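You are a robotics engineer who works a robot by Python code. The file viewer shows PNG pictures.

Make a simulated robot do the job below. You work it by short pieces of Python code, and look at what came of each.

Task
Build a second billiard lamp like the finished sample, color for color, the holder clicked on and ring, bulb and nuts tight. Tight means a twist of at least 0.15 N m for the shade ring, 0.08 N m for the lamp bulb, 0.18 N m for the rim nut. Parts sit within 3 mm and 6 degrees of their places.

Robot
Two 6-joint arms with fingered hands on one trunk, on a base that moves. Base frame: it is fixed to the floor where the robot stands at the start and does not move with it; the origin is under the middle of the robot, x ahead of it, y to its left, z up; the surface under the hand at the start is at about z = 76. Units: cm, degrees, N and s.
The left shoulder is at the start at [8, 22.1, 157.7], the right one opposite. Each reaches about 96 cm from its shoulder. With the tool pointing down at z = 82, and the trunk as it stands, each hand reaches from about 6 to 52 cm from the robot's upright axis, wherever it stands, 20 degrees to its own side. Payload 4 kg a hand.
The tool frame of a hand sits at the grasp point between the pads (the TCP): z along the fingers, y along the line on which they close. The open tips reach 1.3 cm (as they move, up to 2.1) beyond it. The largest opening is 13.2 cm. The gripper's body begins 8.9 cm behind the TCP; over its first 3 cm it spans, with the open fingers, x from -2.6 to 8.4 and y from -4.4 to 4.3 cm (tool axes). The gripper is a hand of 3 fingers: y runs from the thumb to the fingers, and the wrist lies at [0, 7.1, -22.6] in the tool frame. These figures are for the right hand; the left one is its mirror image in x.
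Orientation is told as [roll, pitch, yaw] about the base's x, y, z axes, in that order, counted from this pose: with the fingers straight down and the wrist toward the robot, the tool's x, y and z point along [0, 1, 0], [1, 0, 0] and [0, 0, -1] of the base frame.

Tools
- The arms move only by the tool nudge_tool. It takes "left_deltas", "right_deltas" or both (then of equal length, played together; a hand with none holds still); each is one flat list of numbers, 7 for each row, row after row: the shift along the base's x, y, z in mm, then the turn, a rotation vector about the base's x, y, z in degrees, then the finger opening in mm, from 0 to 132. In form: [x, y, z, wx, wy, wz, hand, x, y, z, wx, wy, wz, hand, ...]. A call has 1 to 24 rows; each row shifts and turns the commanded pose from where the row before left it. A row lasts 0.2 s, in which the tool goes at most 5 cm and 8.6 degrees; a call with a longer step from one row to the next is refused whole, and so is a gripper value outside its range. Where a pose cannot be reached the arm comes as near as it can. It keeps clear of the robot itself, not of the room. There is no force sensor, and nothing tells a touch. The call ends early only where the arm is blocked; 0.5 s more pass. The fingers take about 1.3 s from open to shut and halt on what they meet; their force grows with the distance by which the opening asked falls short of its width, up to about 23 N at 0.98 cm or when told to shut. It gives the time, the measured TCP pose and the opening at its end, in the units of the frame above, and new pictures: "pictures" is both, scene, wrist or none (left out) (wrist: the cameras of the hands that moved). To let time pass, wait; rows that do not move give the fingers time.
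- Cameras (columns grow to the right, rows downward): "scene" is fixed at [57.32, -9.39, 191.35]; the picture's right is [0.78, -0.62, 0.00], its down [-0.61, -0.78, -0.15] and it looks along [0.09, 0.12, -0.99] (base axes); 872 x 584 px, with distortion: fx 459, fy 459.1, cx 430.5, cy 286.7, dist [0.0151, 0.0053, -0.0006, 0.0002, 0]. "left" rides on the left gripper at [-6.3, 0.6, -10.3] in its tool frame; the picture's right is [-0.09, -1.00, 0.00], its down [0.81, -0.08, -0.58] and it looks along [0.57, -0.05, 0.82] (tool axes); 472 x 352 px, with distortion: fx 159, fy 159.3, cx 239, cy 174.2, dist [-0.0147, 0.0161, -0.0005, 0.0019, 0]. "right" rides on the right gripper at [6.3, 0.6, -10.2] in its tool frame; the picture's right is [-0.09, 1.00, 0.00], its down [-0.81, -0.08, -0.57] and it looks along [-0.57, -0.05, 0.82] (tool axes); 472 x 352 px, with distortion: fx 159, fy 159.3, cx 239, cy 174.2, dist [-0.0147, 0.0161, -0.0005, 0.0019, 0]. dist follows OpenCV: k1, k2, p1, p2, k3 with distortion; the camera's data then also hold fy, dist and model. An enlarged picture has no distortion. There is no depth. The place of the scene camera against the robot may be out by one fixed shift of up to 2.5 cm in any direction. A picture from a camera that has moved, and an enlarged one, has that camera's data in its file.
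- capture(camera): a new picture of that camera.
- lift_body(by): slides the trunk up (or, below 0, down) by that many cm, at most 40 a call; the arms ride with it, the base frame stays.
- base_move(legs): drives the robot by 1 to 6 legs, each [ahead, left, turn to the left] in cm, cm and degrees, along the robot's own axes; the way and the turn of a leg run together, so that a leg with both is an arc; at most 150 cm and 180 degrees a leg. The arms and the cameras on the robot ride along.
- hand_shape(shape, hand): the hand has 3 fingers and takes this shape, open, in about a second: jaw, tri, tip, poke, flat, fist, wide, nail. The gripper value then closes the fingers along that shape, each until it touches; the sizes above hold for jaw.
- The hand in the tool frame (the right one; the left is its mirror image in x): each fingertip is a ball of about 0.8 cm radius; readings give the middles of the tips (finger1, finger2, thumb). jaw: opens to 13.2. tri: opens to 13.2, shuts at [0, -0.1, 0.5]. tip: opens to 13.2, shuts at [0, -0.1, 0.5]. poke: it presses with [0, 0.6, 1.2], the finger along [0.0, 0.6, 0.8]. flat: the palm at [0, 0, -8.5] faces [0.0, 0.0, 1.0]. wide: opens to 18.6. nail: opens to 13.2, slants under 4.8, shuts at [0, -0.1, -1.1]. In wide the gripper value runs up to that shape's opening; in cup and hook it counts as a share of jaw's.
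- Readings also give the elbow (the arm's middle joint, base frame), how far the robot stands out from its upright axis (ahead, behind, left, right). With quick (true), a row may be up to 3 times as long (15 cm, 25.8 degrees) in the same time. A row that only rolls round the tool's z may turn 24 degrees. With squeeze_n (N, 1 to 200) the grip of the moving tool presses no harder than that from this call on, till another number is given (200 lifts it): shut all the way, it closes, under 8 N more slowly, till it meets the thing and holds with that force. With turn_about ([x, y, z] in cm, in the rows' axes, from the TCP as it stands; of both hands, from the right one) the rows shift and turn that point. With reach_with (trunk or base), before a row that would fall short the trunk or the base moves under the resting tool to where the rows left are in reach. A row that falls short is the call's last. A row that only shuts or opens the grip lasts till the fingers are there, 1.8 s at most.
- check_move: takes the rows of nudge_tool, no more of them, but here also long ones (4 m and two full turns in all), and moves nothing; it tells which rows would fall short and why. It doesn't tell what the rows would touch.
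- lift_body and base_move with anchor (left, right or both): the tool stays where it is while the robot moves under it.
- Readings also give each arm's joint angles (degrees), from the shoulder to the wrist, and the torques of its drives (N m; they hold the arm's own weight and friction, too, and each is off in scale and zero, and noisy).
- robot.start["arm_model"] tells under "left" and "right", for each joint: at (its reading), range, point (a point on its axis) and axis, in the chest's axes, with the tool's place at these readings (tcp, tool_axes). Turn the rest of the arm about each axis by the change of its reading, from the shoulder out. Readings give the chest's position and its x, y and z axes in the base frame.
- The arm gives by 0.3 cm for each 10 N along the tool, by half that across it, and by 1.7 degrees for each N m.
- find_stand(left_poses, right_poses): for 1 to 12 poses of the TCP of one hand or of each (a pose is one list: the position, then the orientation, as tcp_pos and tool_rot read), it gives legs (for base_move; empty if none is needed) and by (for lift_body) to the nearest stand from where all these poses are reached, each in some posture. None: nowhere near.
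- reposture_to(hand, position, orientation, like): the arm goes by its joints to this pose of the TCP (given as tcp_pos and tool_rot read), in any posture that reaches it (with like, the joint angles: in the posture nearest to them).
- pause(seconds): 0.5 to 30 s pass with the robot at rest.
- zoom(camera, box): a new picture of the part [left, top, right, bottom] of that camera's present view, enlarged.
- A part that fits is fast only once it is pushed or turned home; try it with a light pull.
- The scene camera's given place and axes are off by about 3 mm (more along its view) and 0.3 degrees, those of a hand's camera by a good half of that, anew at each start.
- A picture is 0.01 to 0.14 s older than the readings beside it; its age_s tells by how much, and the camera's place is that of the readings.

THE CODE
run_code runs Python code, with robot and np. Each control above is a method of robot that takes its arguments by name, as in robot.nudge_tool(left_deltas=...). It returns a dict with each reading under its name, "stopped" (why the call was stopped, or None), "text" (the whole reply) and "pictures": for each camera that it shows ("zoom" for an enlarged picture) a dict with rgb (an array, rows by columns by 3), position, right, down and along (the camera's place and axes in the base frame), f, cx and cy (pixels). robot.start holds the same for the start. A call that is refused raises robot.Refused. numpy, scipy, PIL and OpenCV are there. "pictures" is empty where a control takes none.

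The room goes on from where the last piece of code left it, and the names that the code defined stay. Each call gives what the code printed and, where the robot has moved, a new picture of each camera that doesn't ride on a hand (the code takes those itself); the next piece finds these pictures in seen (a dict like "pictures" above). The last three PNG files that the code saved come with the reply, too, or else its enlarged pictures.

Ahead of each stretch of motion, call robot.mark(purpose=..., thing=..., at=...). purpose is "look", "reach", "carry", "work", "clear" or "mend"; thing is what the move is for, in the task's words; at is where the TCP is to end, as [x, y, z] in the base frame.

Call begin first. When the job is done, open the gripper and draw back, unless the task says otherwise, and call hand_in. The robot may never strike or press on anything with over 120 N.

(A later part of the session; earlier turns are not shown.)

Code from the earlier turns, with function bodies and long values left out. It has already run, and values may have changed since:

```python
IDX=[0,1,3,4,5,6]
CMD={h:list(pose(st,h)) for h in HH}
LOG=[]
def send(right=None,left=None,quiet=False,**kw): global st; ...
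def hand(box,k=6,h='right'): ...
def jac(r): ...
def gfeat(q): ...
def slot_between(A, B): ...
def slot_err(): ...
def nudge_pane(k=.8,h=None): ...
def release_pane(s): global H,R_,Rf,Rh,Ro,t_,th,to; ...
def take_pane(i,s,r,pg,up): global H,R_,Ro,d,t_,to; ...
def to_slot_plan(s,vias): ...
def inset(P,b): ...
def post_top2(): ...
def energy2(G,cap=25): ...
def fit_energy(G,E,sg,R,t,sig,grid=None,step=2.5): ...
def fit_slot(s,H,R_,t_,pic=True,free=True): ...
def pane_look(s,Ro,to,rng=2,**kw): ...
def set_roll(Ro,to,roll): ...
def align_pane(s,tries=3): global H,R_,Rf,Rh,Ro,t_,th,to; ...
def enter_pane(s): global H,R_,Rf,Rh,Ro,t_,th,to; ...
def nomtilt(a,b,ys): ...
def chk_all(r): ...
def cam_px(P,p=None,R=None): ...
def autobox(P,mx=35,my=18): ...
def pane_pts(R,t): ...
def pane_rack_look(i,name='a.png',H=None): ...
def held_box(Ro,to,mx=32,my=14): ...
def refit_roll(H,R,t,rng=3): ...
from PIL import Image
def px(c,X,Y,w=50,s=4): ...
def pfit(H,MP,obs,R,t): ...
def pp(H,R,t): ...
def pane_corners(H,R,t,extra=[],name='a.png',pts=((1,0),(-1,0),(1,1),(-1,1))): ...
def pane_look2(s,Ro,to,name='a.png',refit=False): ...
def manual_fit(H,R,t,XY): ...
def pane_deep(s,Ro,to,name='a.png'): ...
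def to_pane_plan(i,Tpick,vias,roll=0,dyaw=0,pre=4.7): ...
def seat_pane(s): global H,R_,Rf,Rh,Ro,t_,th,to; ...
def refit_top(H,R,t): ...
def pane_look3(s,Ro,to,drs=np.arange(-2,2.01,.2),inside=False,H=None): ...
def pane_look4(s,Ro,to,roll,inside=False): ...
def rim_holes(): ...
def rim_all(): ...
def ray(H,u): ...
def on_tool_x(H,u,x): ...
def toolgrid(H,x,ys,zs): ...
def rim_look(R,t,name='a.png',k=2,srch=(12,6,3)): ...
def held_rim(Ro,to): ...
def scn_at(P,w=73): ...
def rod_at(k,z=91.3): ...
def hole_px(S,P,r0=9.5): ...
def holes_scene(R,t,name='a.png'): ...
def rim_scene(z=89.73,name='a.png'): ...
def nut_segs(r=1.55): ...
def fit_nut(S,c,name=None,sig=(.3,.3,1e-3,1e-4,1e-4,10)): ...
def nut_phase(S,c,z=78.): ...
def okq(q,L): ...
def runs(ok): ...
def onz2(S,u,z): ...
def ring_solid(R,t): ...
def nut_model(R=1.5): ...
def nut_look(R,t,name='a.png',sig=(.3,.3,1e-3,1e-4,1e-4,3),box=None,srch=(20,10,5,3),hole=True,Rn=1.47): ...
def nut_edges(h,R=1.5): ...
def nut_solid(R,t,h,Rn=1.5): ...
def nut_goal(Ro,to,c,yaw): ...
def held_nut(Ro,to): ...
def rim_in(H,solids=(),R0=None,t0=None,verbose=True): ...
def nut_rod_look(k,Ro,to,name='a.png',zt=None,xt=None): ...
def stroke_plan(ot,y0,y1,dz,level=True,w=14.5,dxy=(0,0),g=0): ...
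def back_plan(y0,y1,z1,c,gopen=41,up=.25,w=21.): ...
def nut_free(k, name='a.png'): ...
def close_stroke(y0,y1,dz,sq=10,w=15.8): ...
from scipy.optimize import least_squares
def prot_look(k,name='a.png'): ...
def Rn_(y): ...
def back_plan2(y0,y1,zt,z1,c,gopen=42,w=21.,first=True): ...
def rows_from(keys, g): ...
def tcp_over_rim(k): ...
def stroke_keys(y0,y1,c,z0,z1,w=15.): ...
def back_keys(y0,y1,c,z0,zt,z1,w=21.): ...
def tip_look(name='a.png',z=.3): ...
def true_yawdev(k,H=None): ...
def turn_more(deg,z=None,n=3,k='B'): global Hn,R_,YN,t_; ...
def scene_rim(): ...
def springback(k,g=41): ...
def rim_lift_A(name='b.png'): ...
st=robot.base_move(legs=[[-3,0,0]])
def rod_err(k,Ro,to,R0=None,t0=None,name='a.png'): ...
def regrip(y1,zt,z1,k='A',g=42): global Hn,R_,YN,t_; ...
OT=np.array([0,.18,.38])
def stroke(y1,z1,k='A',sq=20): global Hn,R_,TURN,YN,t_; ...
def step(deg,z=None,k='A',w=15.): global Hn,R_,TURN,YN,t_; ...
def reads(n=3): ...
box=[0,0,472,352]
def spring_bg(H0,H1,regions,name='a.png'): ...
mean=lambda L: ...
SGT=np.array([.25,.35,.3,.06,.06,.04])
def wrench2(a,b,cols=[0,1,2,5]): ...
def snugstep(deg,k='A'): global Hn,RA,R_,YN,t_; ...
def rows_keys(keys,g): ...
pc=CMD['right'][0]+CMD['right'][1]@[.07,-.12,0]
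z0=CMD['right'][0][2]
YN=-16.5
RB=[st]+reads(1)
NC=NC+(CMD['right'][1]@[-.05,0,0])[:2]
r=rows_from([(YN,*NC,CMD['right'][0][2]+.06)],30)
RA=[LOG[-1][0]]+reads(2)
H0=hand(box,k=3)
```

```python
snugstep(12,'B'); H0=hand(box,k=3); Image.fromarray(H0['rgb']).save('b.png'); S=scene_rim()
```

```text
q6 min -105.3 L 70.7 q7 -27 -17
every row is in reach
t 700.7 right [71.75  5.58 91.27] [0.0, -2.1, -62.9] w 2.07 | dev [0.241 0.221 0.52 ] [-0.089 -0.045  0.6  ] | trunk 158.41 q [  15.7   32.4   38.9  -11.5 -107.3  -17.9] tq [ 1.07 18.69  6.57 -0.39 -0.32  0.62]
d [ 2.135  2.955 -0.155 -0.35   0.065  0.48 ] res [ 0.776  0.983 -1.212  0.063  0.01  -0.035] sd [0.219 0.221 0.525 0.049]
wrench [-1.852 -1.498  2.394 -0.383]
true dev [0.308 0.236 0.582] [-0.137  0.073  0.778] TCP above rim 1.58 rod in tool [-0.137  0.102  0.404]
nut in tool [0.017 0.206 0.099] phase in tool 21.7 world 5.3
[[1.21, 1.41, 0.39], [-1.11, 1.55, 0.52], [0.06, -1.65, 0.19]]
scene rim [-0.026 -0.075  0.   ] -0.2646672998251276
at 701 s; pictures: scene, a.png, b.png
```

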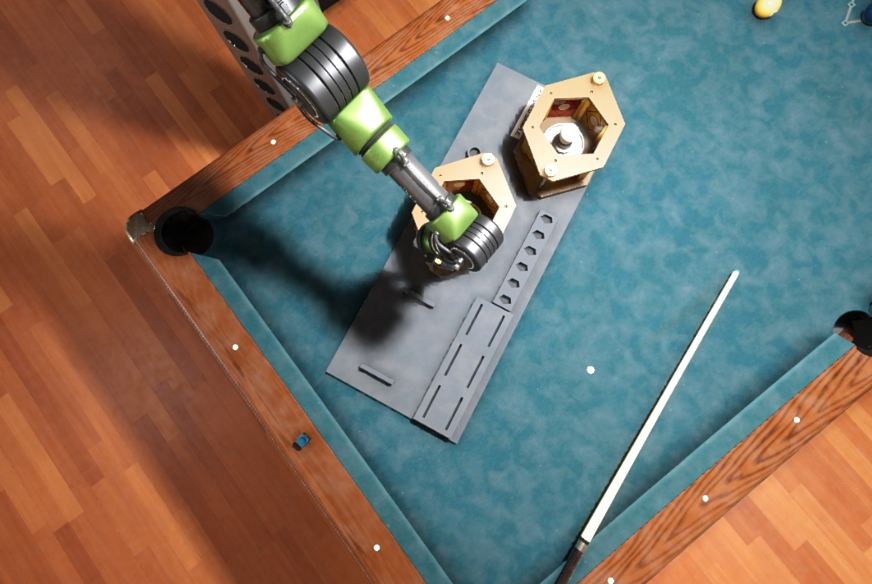

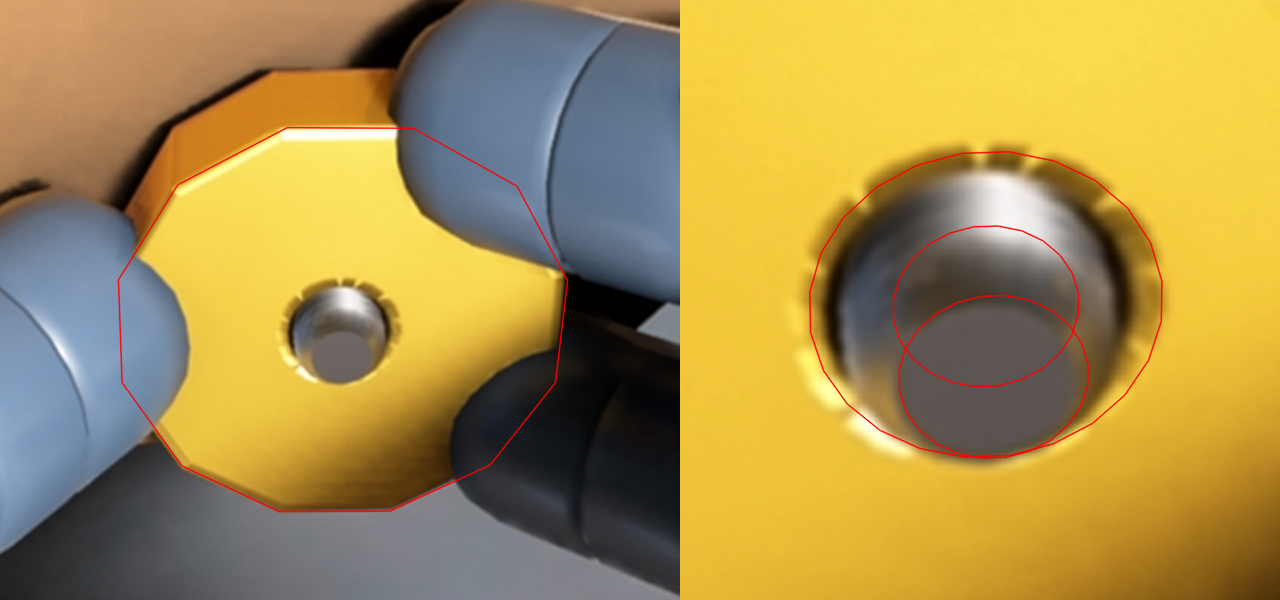

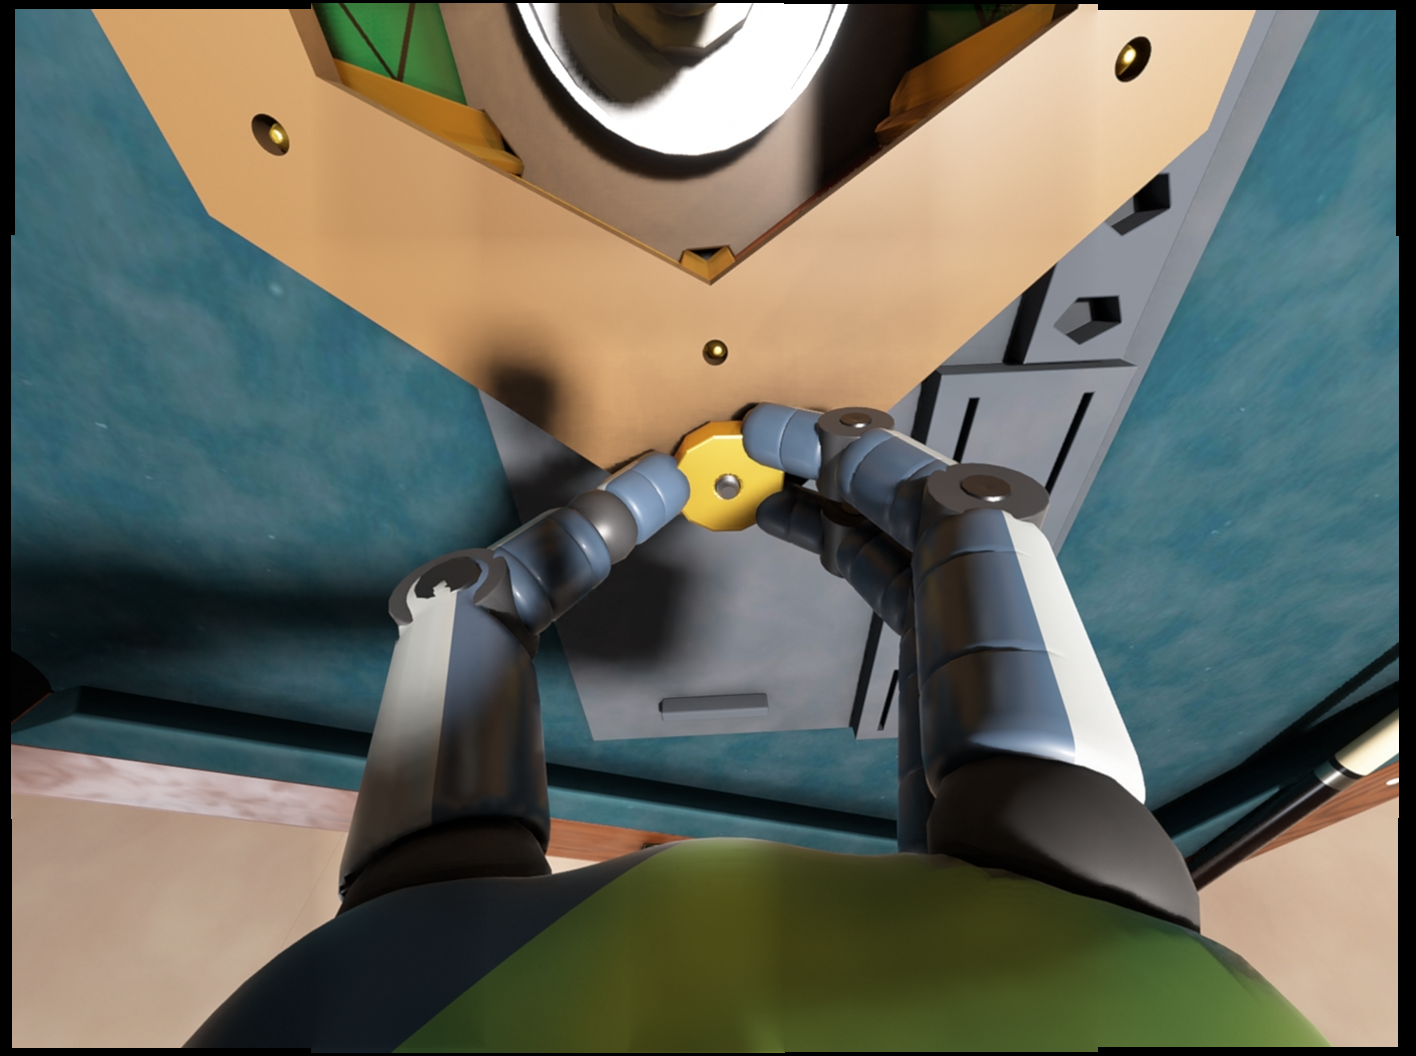

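```python
Q=[];T=[]
for r_,c_ in LOG:
    if r_['right_width']>3.9 and r_['right_tcp_pos'][2]>91: Q.append(np.array(r_['right_joint angles'])); T.append(np.array(r_['right_joint torques'])[IDX])
Q=np.array(Q);T=np.array(T); F_=np.array([gfeat(q) for q in Q]); print(len(Q))
CO=[]
for j in range(6):
    A=np.c_[F_[:,j,:],np.ones(len(Q))]; s=least_squares(lambda x:np.r_[A@x-T[:,j],1e-3*x],np.zeros(7),loss='soft_l1',f_scale=SGT[j]); CO.append(s.x); print(j,np.round(s.x,2),'mad %.3f'%np.median(np.abs(A@s.x-T[:,j])))
def free_tq(r_):
    f=gfeat(np.array(r_['right_joint angles'])); t=np.zeros(7); t[IDX]=[np.r_[f[j],1]@CO[j] for j in range(6)]; return {'right_joint torques':t,'right_joint angles':r_['right_joint angles']}
print('now',wrench2(free_tq(RA[0]),mean(RA)))
for r_,c_ in LOG[-24:]:
    d=(np.array(r_['right_joint torques'])-free_tq(r_)['right_joint torques'])[IDX]; J_=jac(r_)[:,[0,1,2,5]]; w=np.array([.35,.9,.6,.08,.08,.05]); x=np.linalg.lstsq(J_/w[:,None],d/w,rcond=None)[0]
    print(r_['clock'],r_['right_tool_rot'][2],r_['right_width'],np.round(x,2))
```

```text
34
0 [ 0.    0.    0.    0.    0.    0.   -1.31] mad 0.270
1 [ -75.91   17.48  202.72   32.13    5.19 -131.51   11.72] mad 0.272
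2 [  0.    46.05 123.37  31.27  -0.08 -84.79  -2.82] mad 0.101
3 [  0.     0.     0.    20.75   0.04 -45.78   0.36] mad 0.058
4 [ 0.    0.    0.   10.77 -0.6  -9.55 -0.08] mad 0.050
5 [ 0.    0.    0.   13.91  7.29  1.03  0.3 ] mad 0.033
d [ 2.052  0.707  0.909 -0.613  0.277  0.531] res [ 0.286 -0.236  0.381  0.023  0.001 -0.013] sd [0.219 0.221 0.525 0.049]
now [-2.818 -1.935 -0.102 -0.298]
659.8 138.3 2.21 [-0.62 -1.93  2.34 -0.07]
661.2 138.4 4.14 [-0.11  0.03 -0.19 -0.05]
665.4 83.3 4.21 [-0.19  0.19  0.42 -0.01]
666.0 83.2 4.21 [-0.06 -0.46 -0.91  0.02]
667.6 83.4 2.21 [-0.52 -0.2   1.76 -0.03]
669.3 8.2 2.2 [ 0.03 -1.83  3.51 -0.22]
670.5 -26.9 2.15 [-0.18 -2.66  3.67 -0.19]
671.9 -56.7 2.14 [-1.38 -3.14  4.45 -0.19]
673.3 -86.7 2.14 [-0.11 -2.57  3.07 -0.15]
674.5 -111.6 2.14 [ 1.18 -1.16  0.84 -0.24]
676.3 -136.3 2.14 [-2.04  1.97  5.53 -0.26]
677.4 -154.4 2.06 [ 0.92 -3.77  2.52 -0.32]
680.2 -154.7 4.26 [ 0.55 -0.32 -1.   -0.02]
682.1 -139.9 4.25 [-0.01  0.24 -1.32  0.04]
684.2 -139.6 1.73 [-0.32 -2.13 -0.85 -0.07]
685.1 -146.4 1.65 [-1.97 -1.47  1.5  -0.39]
686.4 -153.2 1.66 [ 0.05 -0.01 -1.11 -0.41]
688.3 -153.7 4.45 [-0.17  0.05 -0.08 -0.05]
693.0 -19.9 4.39 [-0.02 -0.17  0.59  0.01]
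694.5 -16.2 4.14 [ 0.23 -0.28 -0.24 -0.05]
696.2 -16.2 2.76 [ 0.02  0.14 -0.21 -0.09]
697.4 -16.0 2.06 [ 0.42  3.38 -0.12 -0.03]
698.9 -51.0 2.04 [-1.88 -2.39 -0.82 -0.29]
700.7 -62.9 2.07 [-2.95 -1.7  -0.09 -0.32]
at 701 s; pictures: none, as the robot has not moved
```

```python
snugstep(10,'B'); print('abs',wrench2(free_tq(RA[0]),mean(RA))); H0=hand(box,k=3); Image.fromarray(H0['rgb']).save('b.png'); S=scene_rim()
```

```text
q6 min -105.8 L 70.9 q7 -17 -8
every row is in reach
t 702.0 right [71.8   5.59 91.27] [0.0, -1.8, -72.8] w 2.07 | dev [0.26  0.218 0.52 ] [0.191 0.058 0.7  ] | trunk 158.4 q [  16.7   33.5   37.    -6.  -108.    -9.2] tq [ 1.01 18.6   5.86 -0.46 -0.46  0.75]
d [ 2.455  2.435 -0.81  -0.465 -0.105  0.58 ] res [ 0.669  1.115 -1.495  0.053  0.01  -0.031] sd [0.215 0.224 0.521 0.05 ]
wrench [-2.675 -0.686  2.26  -0.456]
true dev [0.329 0.225 0.574] [0.113 0.057 1.065] TCP above rim 1.57 rod in tool [-0.166  0.111  0.404]
nut in tool [0.017 0.212 0.074] phase in tool 20.1 world 27.2
[[1.21, 1.41, 0.39], [-1.11, 1.55, 0.52], [0.06, -1.65, 0.19]]
d [ 2.372 -0.092  0.38  -0.798  0.132  0.632] res [ 0.116 -0.206  0.3    0.009 -0.001 -0.005] sd [0.215 0.224 0.521 0.05 ]
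abs [-3.814 -1.129 -0.597 -0.349]
scene rim [-0.028 -0.072  0.   ] -0.3021068625146752
at 702 s; pictures: scene, a.png, b.png
```

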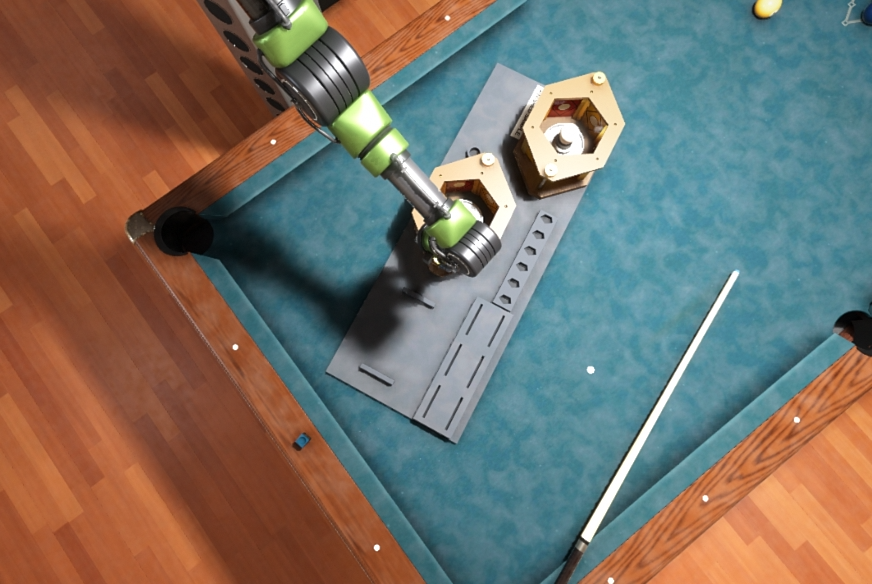

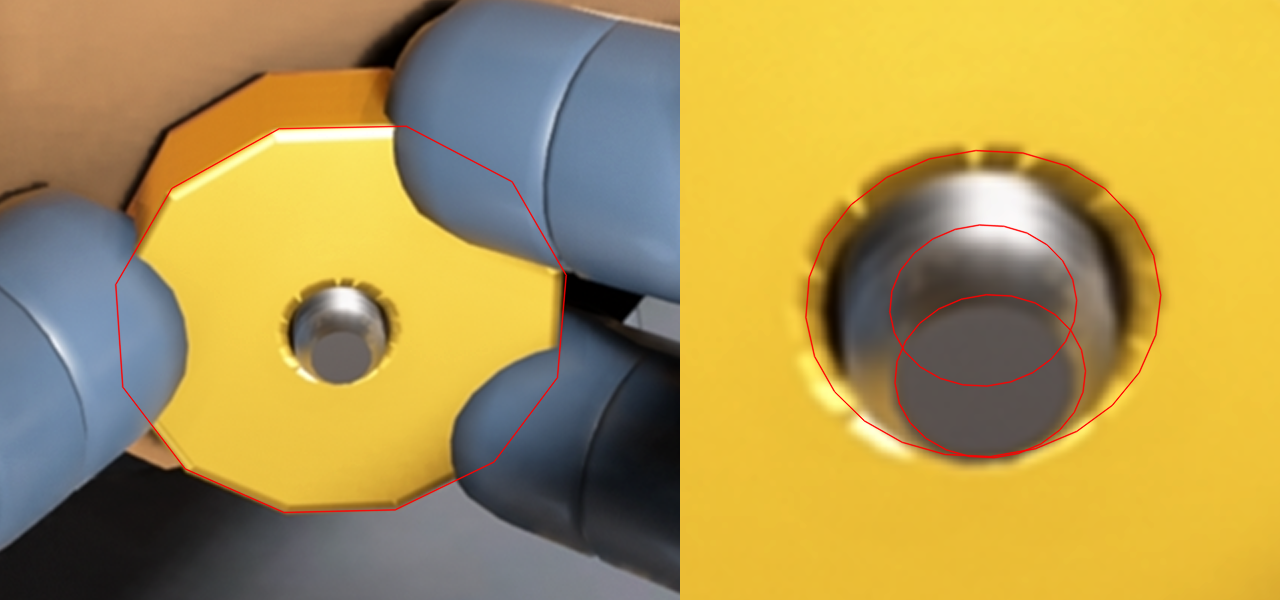

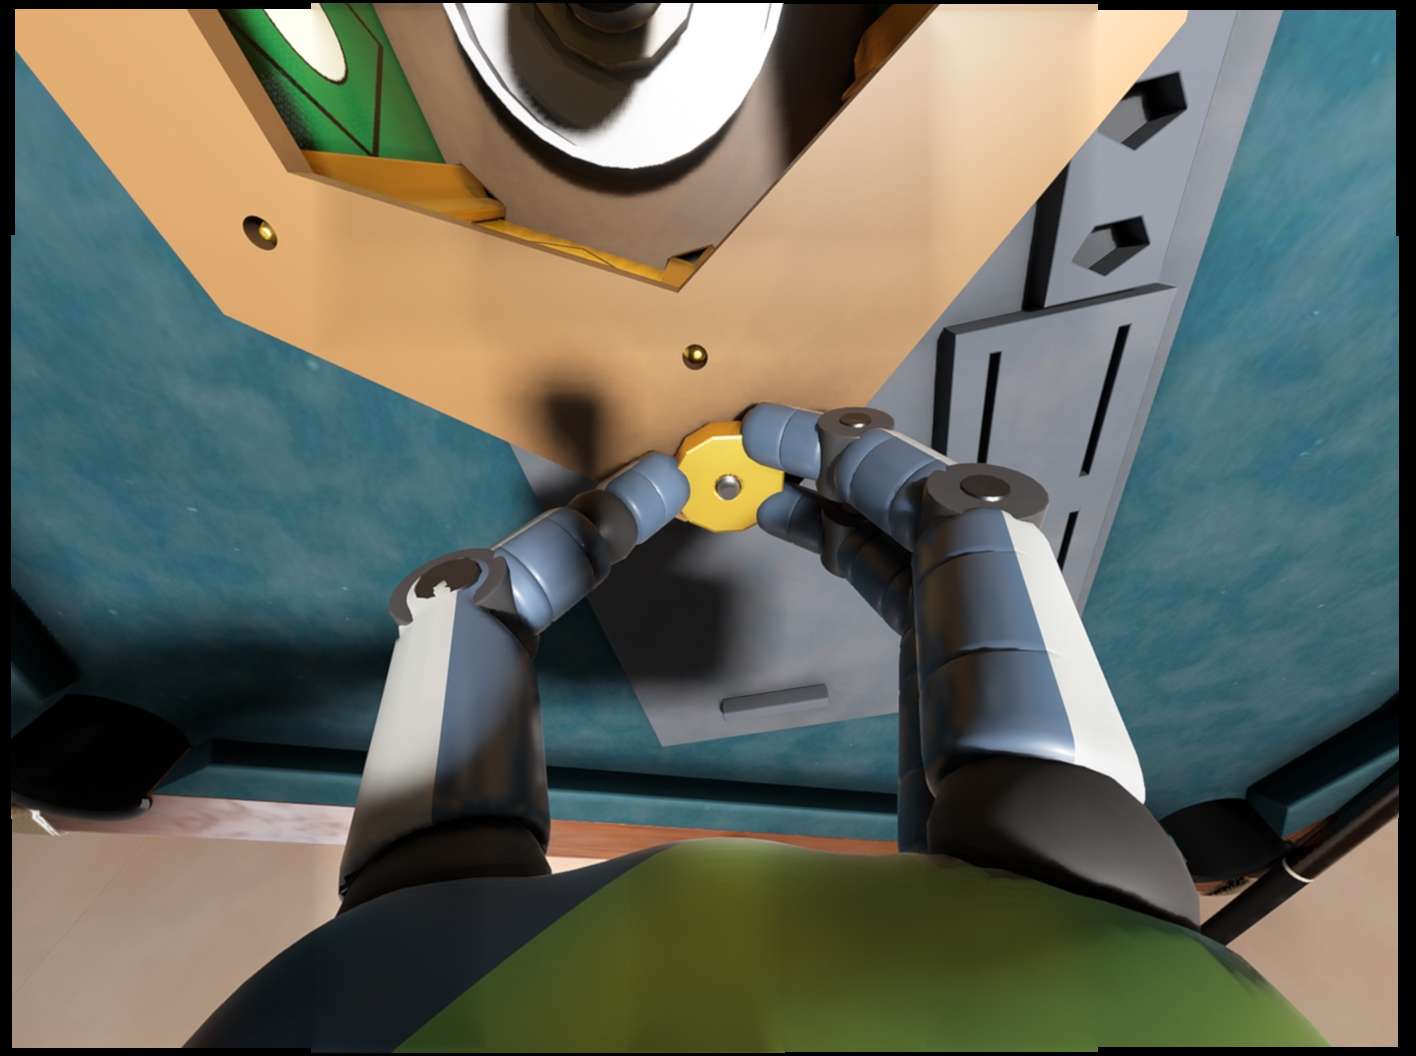

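```python
snugstep(12,'B'); print('abs',wrench2(free_tq(RA[0]),mean(RA))); H0=hand(box,k=3); Image.fromarray(H0['rgb']).save('b.png'); S=scene_rim()
```

```text
q6 min -106.0 L 70.9 q7 -8 2
every row is in reach
t 703.5 right [71.91  5.57 91.29] [-0.4, -1.9, -84.8] w 2.04 | dev [0.33  0.191 0.54 ] [0.066 0.407 0.686] | trunk 158.4 q [  18.    33.6   36.8    0.8 -108.3    1.6] tq [ 2.62 17.72  6.1  -0.87 -0.49  0.82]
d [ 3.855  2.21  -0.62  -0.885 -0.165  0.74 ] res [ 1.089  0.908 -1.281  0.085  0.005 -0.051] sd [0.212 0.225 0.521 0.05 ]
wrench [-4.736 -0.491  2.72  -0.452]
true dev [0.366 0.222 0.595] [0.058 0.292 1.08 ] TCP above rim 1.60 rod in tool [-0.212  0.14   0.406]
nut in tool [0.035 0.216 0.005] phase in tool 15.1 world 20.2
[[1.21, 1.41, 0.39], [-1.24, 1.67, 0.47], [0.0, -1.68, 0.32]]
d [ 3.772 -0.388  0.589 -1.302  0.082  0.791] res [ 0.465 -0.408  0.569  0.036 -0.003 -0.022] sd [0.212 0.225 0.521 0.05 ]
abs [-6.066 -0.947 -0.322 -0.325]
scene rim [-0.031 -0.07   0.   ] -0.322536591142471
at 704 s; pictures: scene, a.png, b.png
```

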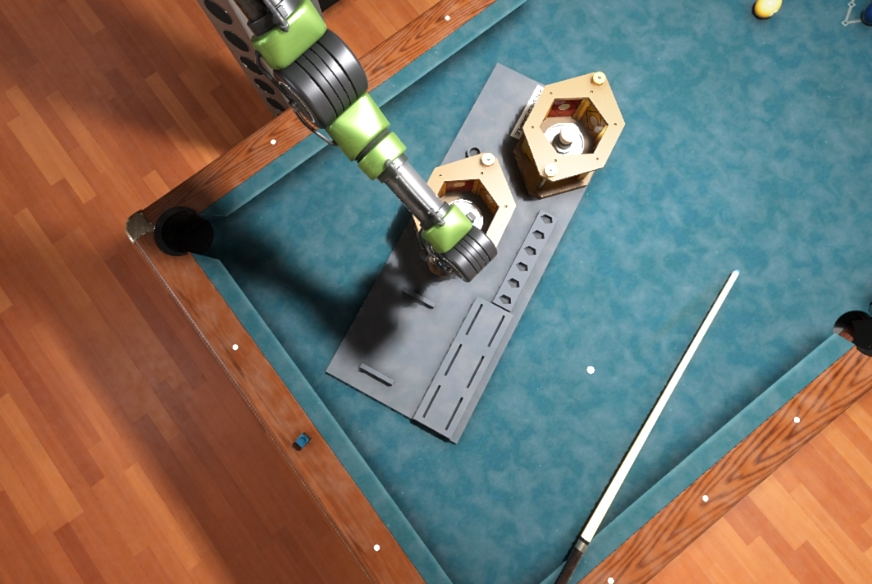

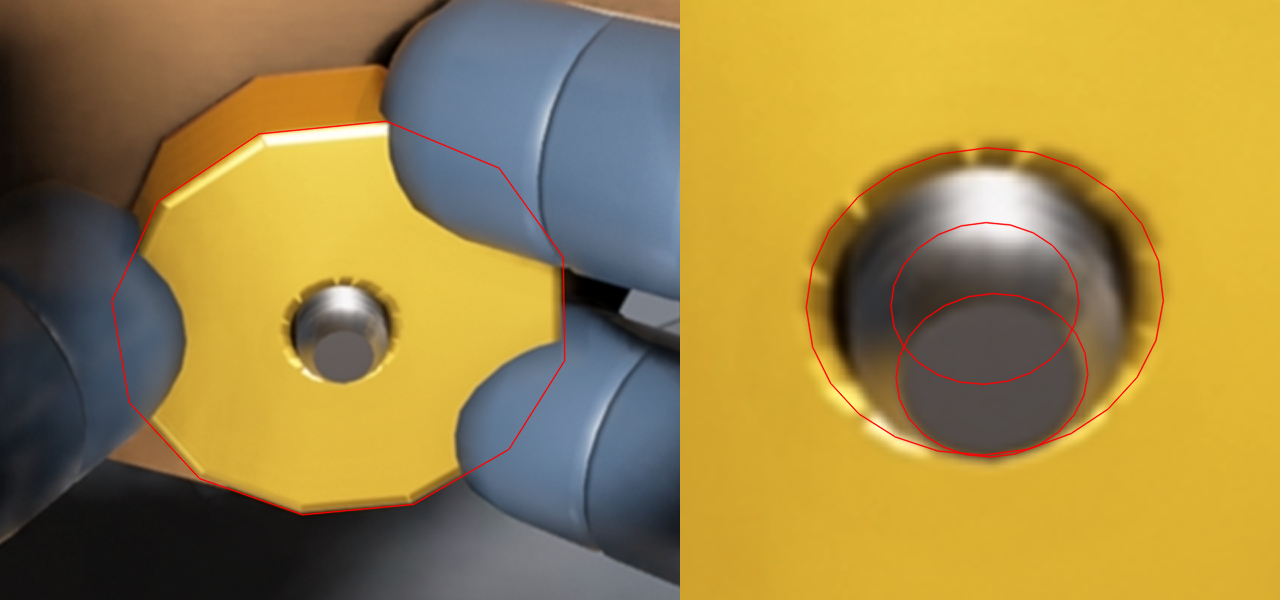

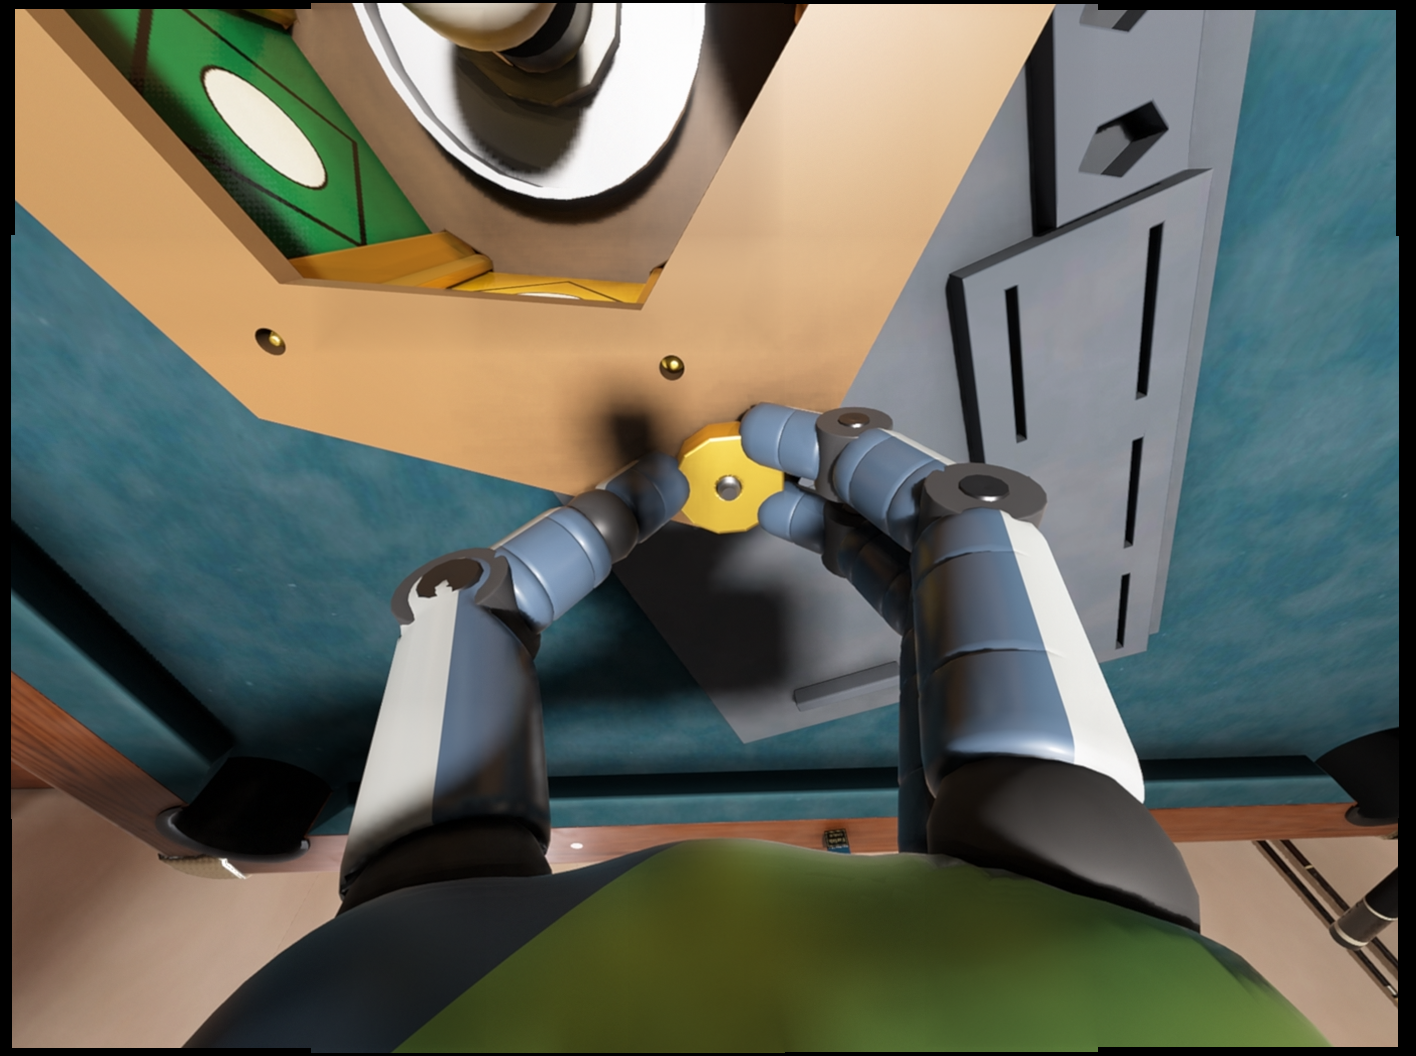

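```python
NC=NC+[.16,.02]
snugstep(6,'B'); print('abs',wrench2(free_tq(RA[0]),mean(RA))); H0=hand(box,k=3); Image.fromarray(H0['rgb']).save('b.png'); S=scene_rim()
```

```text
q6 min -106.0 L 70.9 q7 2 7
every row is in reach
t 704.7 right [71.88  5.49 91.32] [0.1, -1.8, -90.6] w 1.96 | dev [0.12  0.091 0.57 ] [ 0.198 -0.104  0.903] | trunk 158.39 q [  18.6   34.    36.1    4.5 -108.     6.5] tq [ 1.12 17.82  6.62 -0.23 -0.4   0.67]
d [ 2.05   2.915 -0.055 -0.055 -0.03   0.395] res [ 0.993  0.771 -1.166  0.078  0.003 -0.047] sd [0.212 0.226 0.52  0.05 ]
wrench [-1.22  -0.785  3.484 -0.424]
true dev [0.157 0.173 0.544] [0.158 0.319 0.941] TCP above rim 1.54 rod in tool [-0.165  0.133  0.406]
nut in tool [ 0.096  0.214 -0.061] phase in tool 13.3 world 15.9
[[1.17, 1.27, 0.39], [-1.22, 1.45, 0.34], [0.0, -1.51, 0.16]]
d [ 1.967  0.21   1.195 -0.52   0.218  0.449] res [ 0.333 -0.563  0.765  0.026 -0.005 -0.016] sd [0.212 0.226 0.52  0.05 ]
abs [-2.64  -1.222  0.284 -0.287]
scene rim [-0.034 -0.068  0.   ] -0.34397580041342246
at 705 s; pictures: scene, a.png, b.png
```

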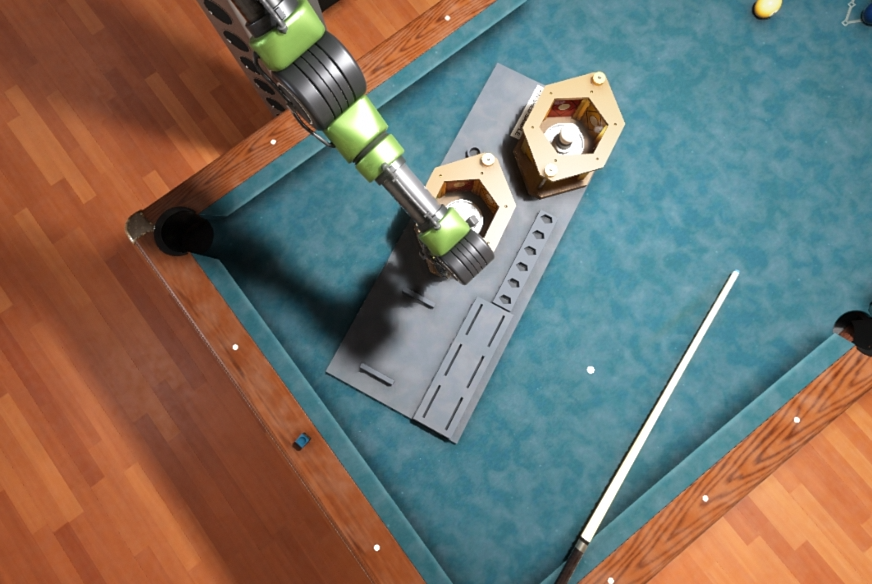

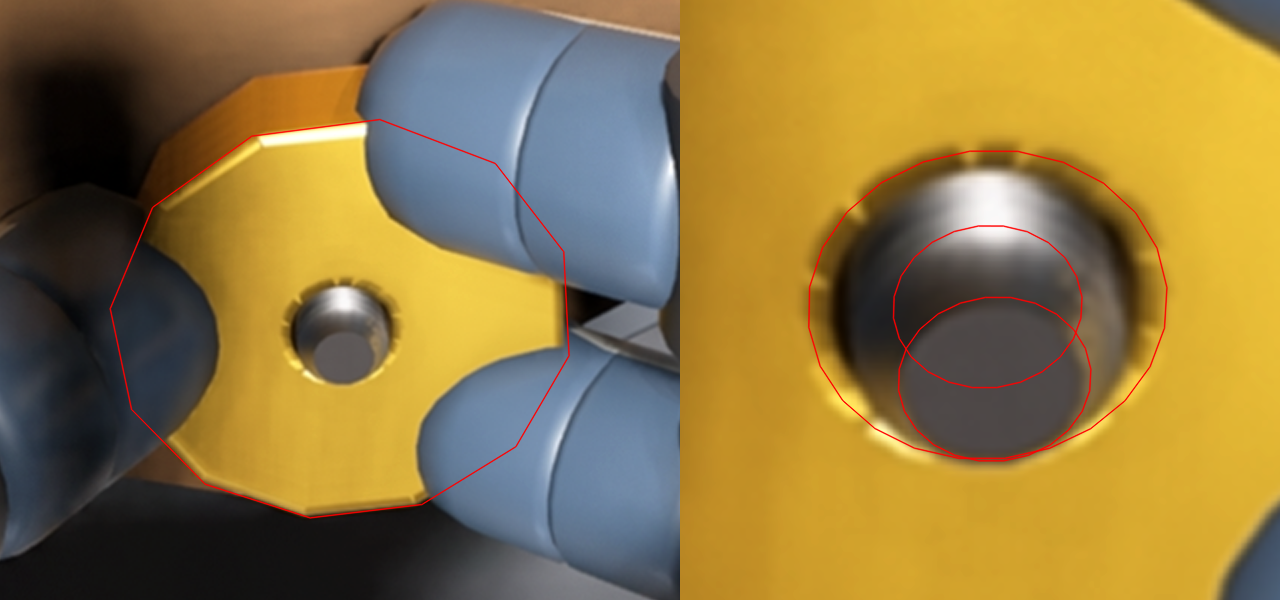

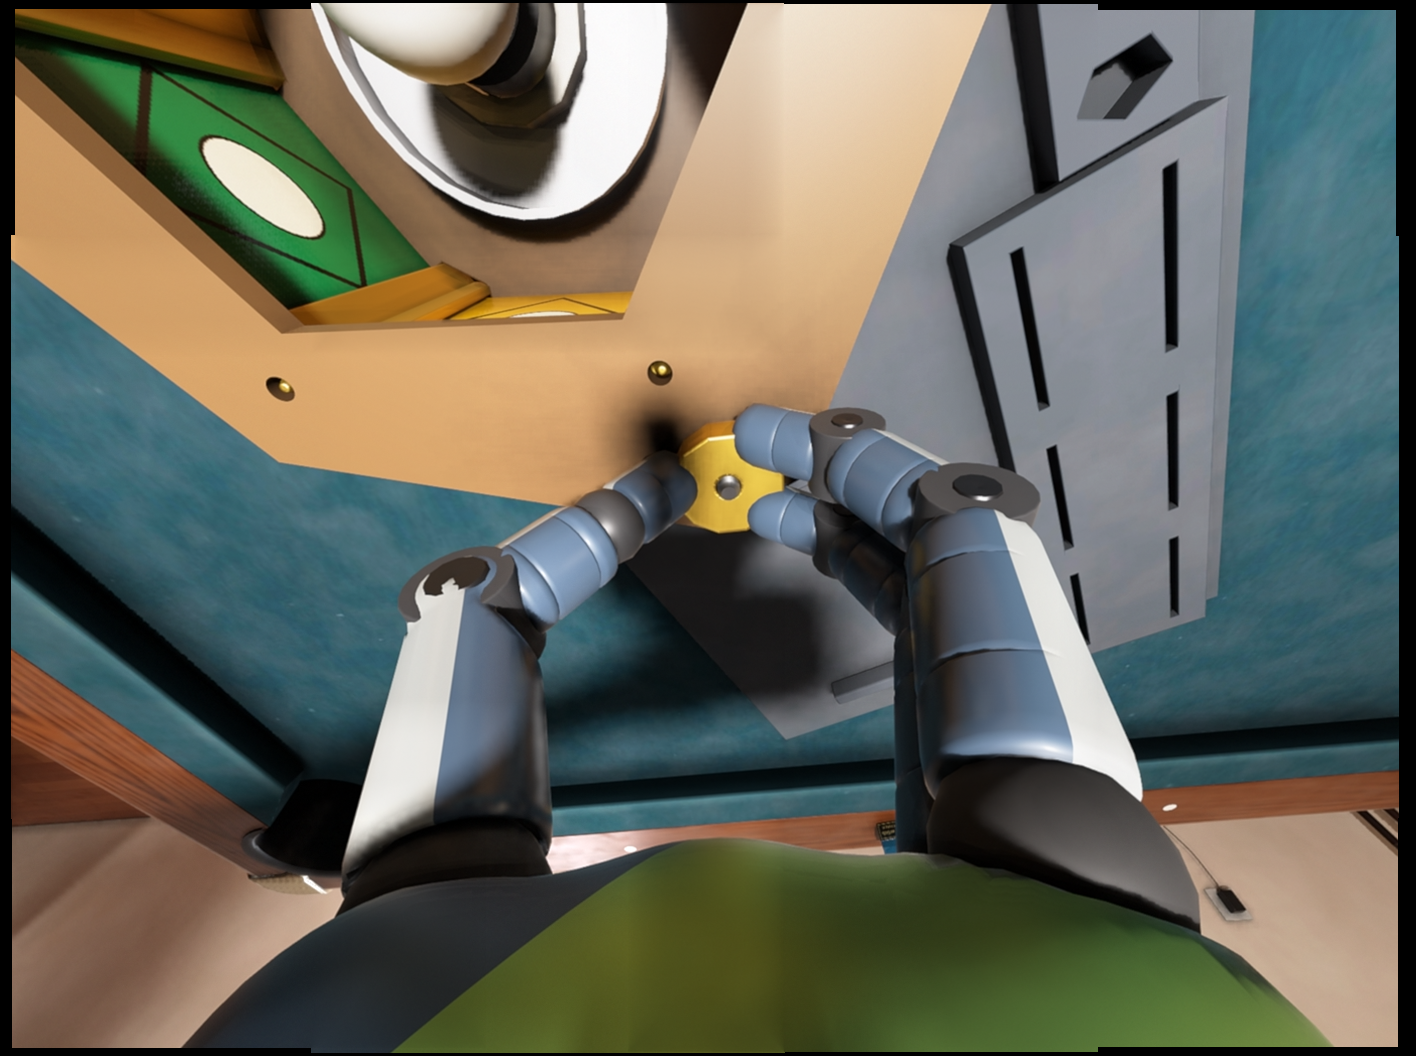

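```python
NC=NC+[.06,.02]
snugstep(10,'B'); print('abs',wrench2(free_tq(RA[0]),mean(RA)),[r_['right_tool_rot'] for r_ in RA],YN); H0=hand(box,k=3); Image.fromarray(H0['rgb']).save('b.png'); S=scene_rim()
```

```text
q6 min -106.0 L 70.9 q7 7 16
every row is in reach
t 706.3 right [72.04  5.61 91.22] [0.0, -1.8, -100.5] w 1.72 | dev [0.187 0.194 0.47 ] [ 0.196 -0.038  1.   ] | trunk 158.5 q [  19.7   33.1   37.7   10.  -107.4   15.3] tq [-0.65 21.14  7.54  0.49 -0.04  0.5 ]
d [0.95  5.03  0.895 0.48  0.275 0.36 ] res [ 0.566  0.874 -1.314  0.045  0.001 -0.027] sd [0.214 0.225 0.523 0.05 ]
wrench [ 0.736 -2.138  5.5   -0.62 ]
true dev [0.167 0.163 0.545] [ 0.066 -0.02   1.372] TCP above rim 1.54 rod in tool [-0.242  0.183  0.406]
nut in tool [-0.219  0.223  0.301] phase in tool 9.5 world 9.9
[[1.17, 1.27, 0.39], [-1.1, 1.52, 0.42], [0.02, -1.39, 0.23]]
d [ 0.867  2.477  2.035 -0.054  0.509  0.412] res [-0.16  -0.343  0.504 -0.013 -0.001  0.008] sd [0.214 0.225 0.523 0.05 ]
abs [-0.842 -2.575  2.352 -0.473] [[0.0, -1.8, -100.5], [0.0, -1.8, -100.5]] -101.5
scene rim [-0.036 -0.069  0.   ] -0.3494861658981841
at 707 s; pictures: scene, a.png, b.png
```

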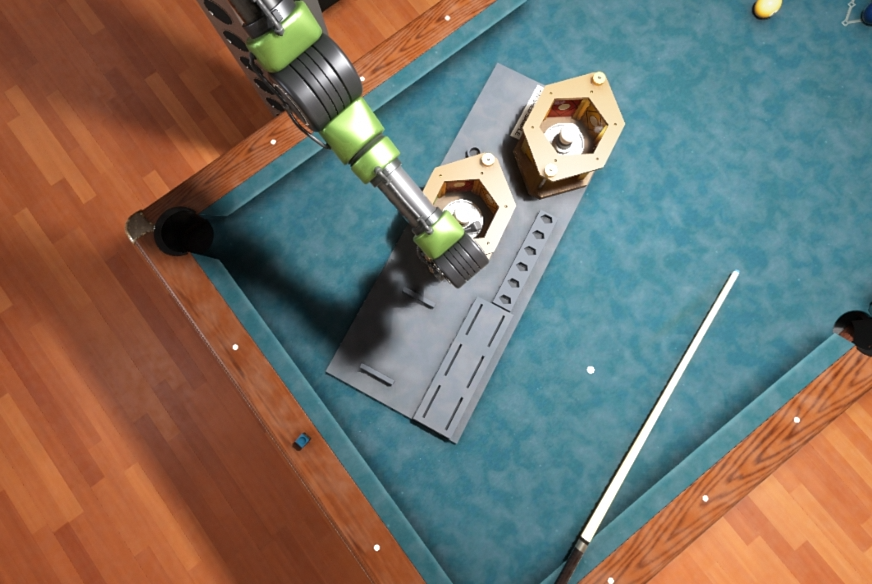

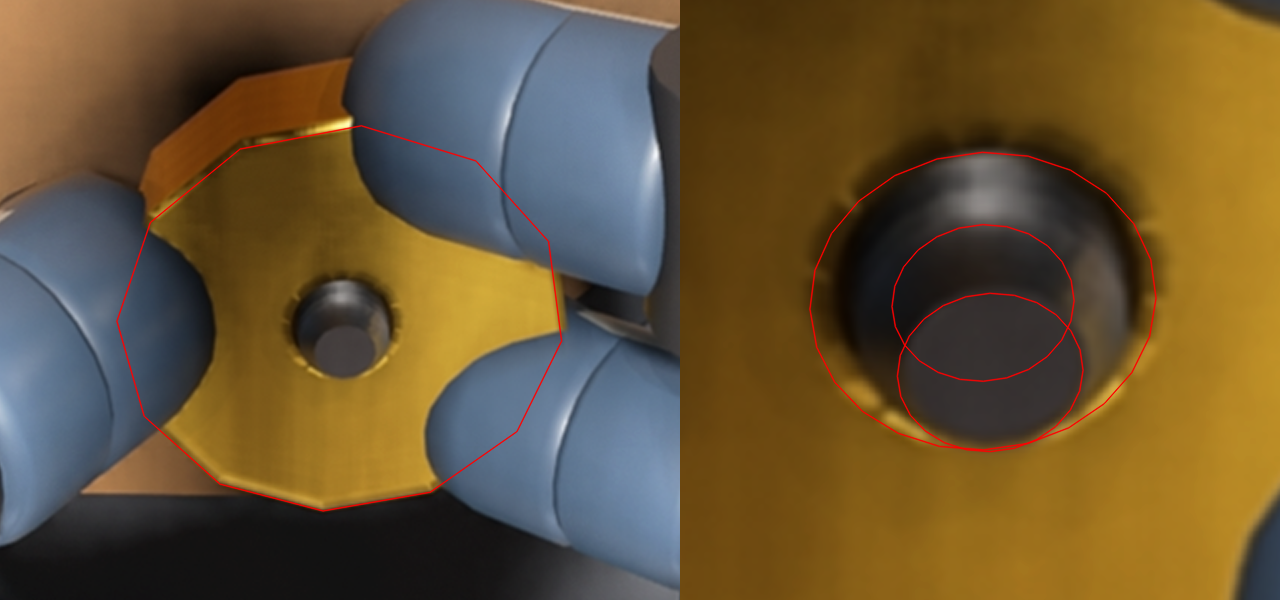

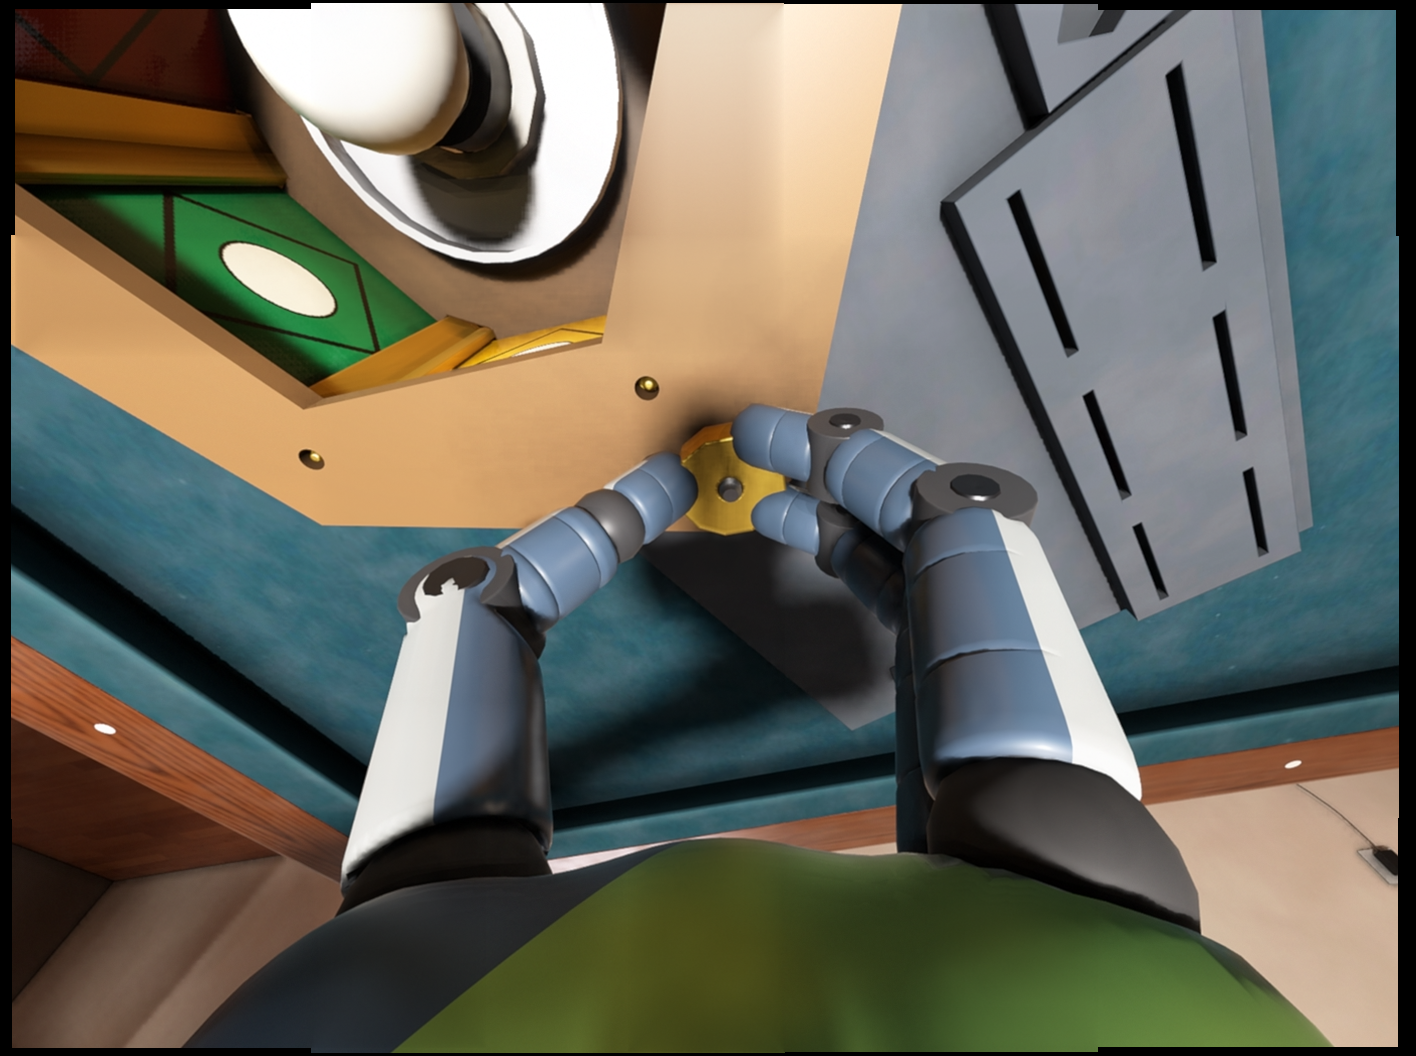

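```python
robot.mark(purpose='clear',thing='first rim nut',at=[71.8,5.5,95])
send([[0,0,0,0,0,0,44]]); RB=[st]+reads(1); H1=hand(box,k=3)
reg=[([(960,150),(1220,40),(1290,520),(1140,600)],78.),([(30,400),(300,540),(370,580),(350,720),(30,490)],76.),([(1150,640),(1380,480),(1380,650),(1150,690)],76.),([(1290,30),(1385,30),(1385,450),(1330,450)],76.),
([(85,710),(125,710),(125,745),(85,745)],80.),([(1270,745),(1315,745),(1315,780),(1270,780)],80.),([(825,705),(875,705),(875,745),(825,745)],76.7),([(1050,10),(1130,10),(1130,50),(1050,50)],78.)]
x=spring_bg(H0,H1,reg,name='b.png'); print(wrench2(mean(RB),mean(RA)))
reg2=[([(290,440),(335,440),(335,480),(290,480)],89.75),([(625,365),(670,365),(670,410),(625,410)],89.75),([(300,510),(340,510),(340,535),(300,535)],89.75),([(590,330),(615,330),(615,355),(590,355)],89.75),([(290,395),(320,395),(320,420),(290,420)],89.75)]
x=spring_bg(H0,H1,reg+reg2,name='b.png')
Hn,R_,t_=tip_look('a.png'); true_yawdev('B')
```

```text
t 708.5 right [71.98  5.55 91.3 ] [-0.1, -1.8, -101.1] w 4.44 | dev [0.127 0.134 0.55 ] [0.216 0.059 0.397] | trunk 158.5 q [  19.8   33.2   37.7   10.3 -107.6   15.8] tq [-1.53 17.43  5.87  0.52 -0.28  0.08]
n 49 inl 0.71 shift [-0.035 -0.068  0.158] turn [ 0.105  0.039 -0.546] sd [0.01  0.018 0.013 0.021 0.034 0.013] => twist 0.32
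d [ 1.15   3.6    1.82  -0.055  0.235  0.425] res [ 0.046  0.045 -0.07   0.004 -0.    -0.002] sd [0.214 0.225 0.523 0.05 ]
[-1.097 -1.995  4.673 -0.461]
n 56 inl 0.77 shift [-0.028 -0.071  0.156] turn [ 0.109  0.053 -0.552] sd [0.004 0.006 0.005 0.013 0.016 0.008] => twist 0.32
nut in tool [-0.092  0.179  0.3  ] phase in tool 8.8 world 10.2
true dev [0.133 0.095 0.702] [0.182 0.057 0.812] TCP above rim 1.70 rod in tool [-0.218  0.113  0.404]
at 709 s; pictures: scene, b.png, a.png
```

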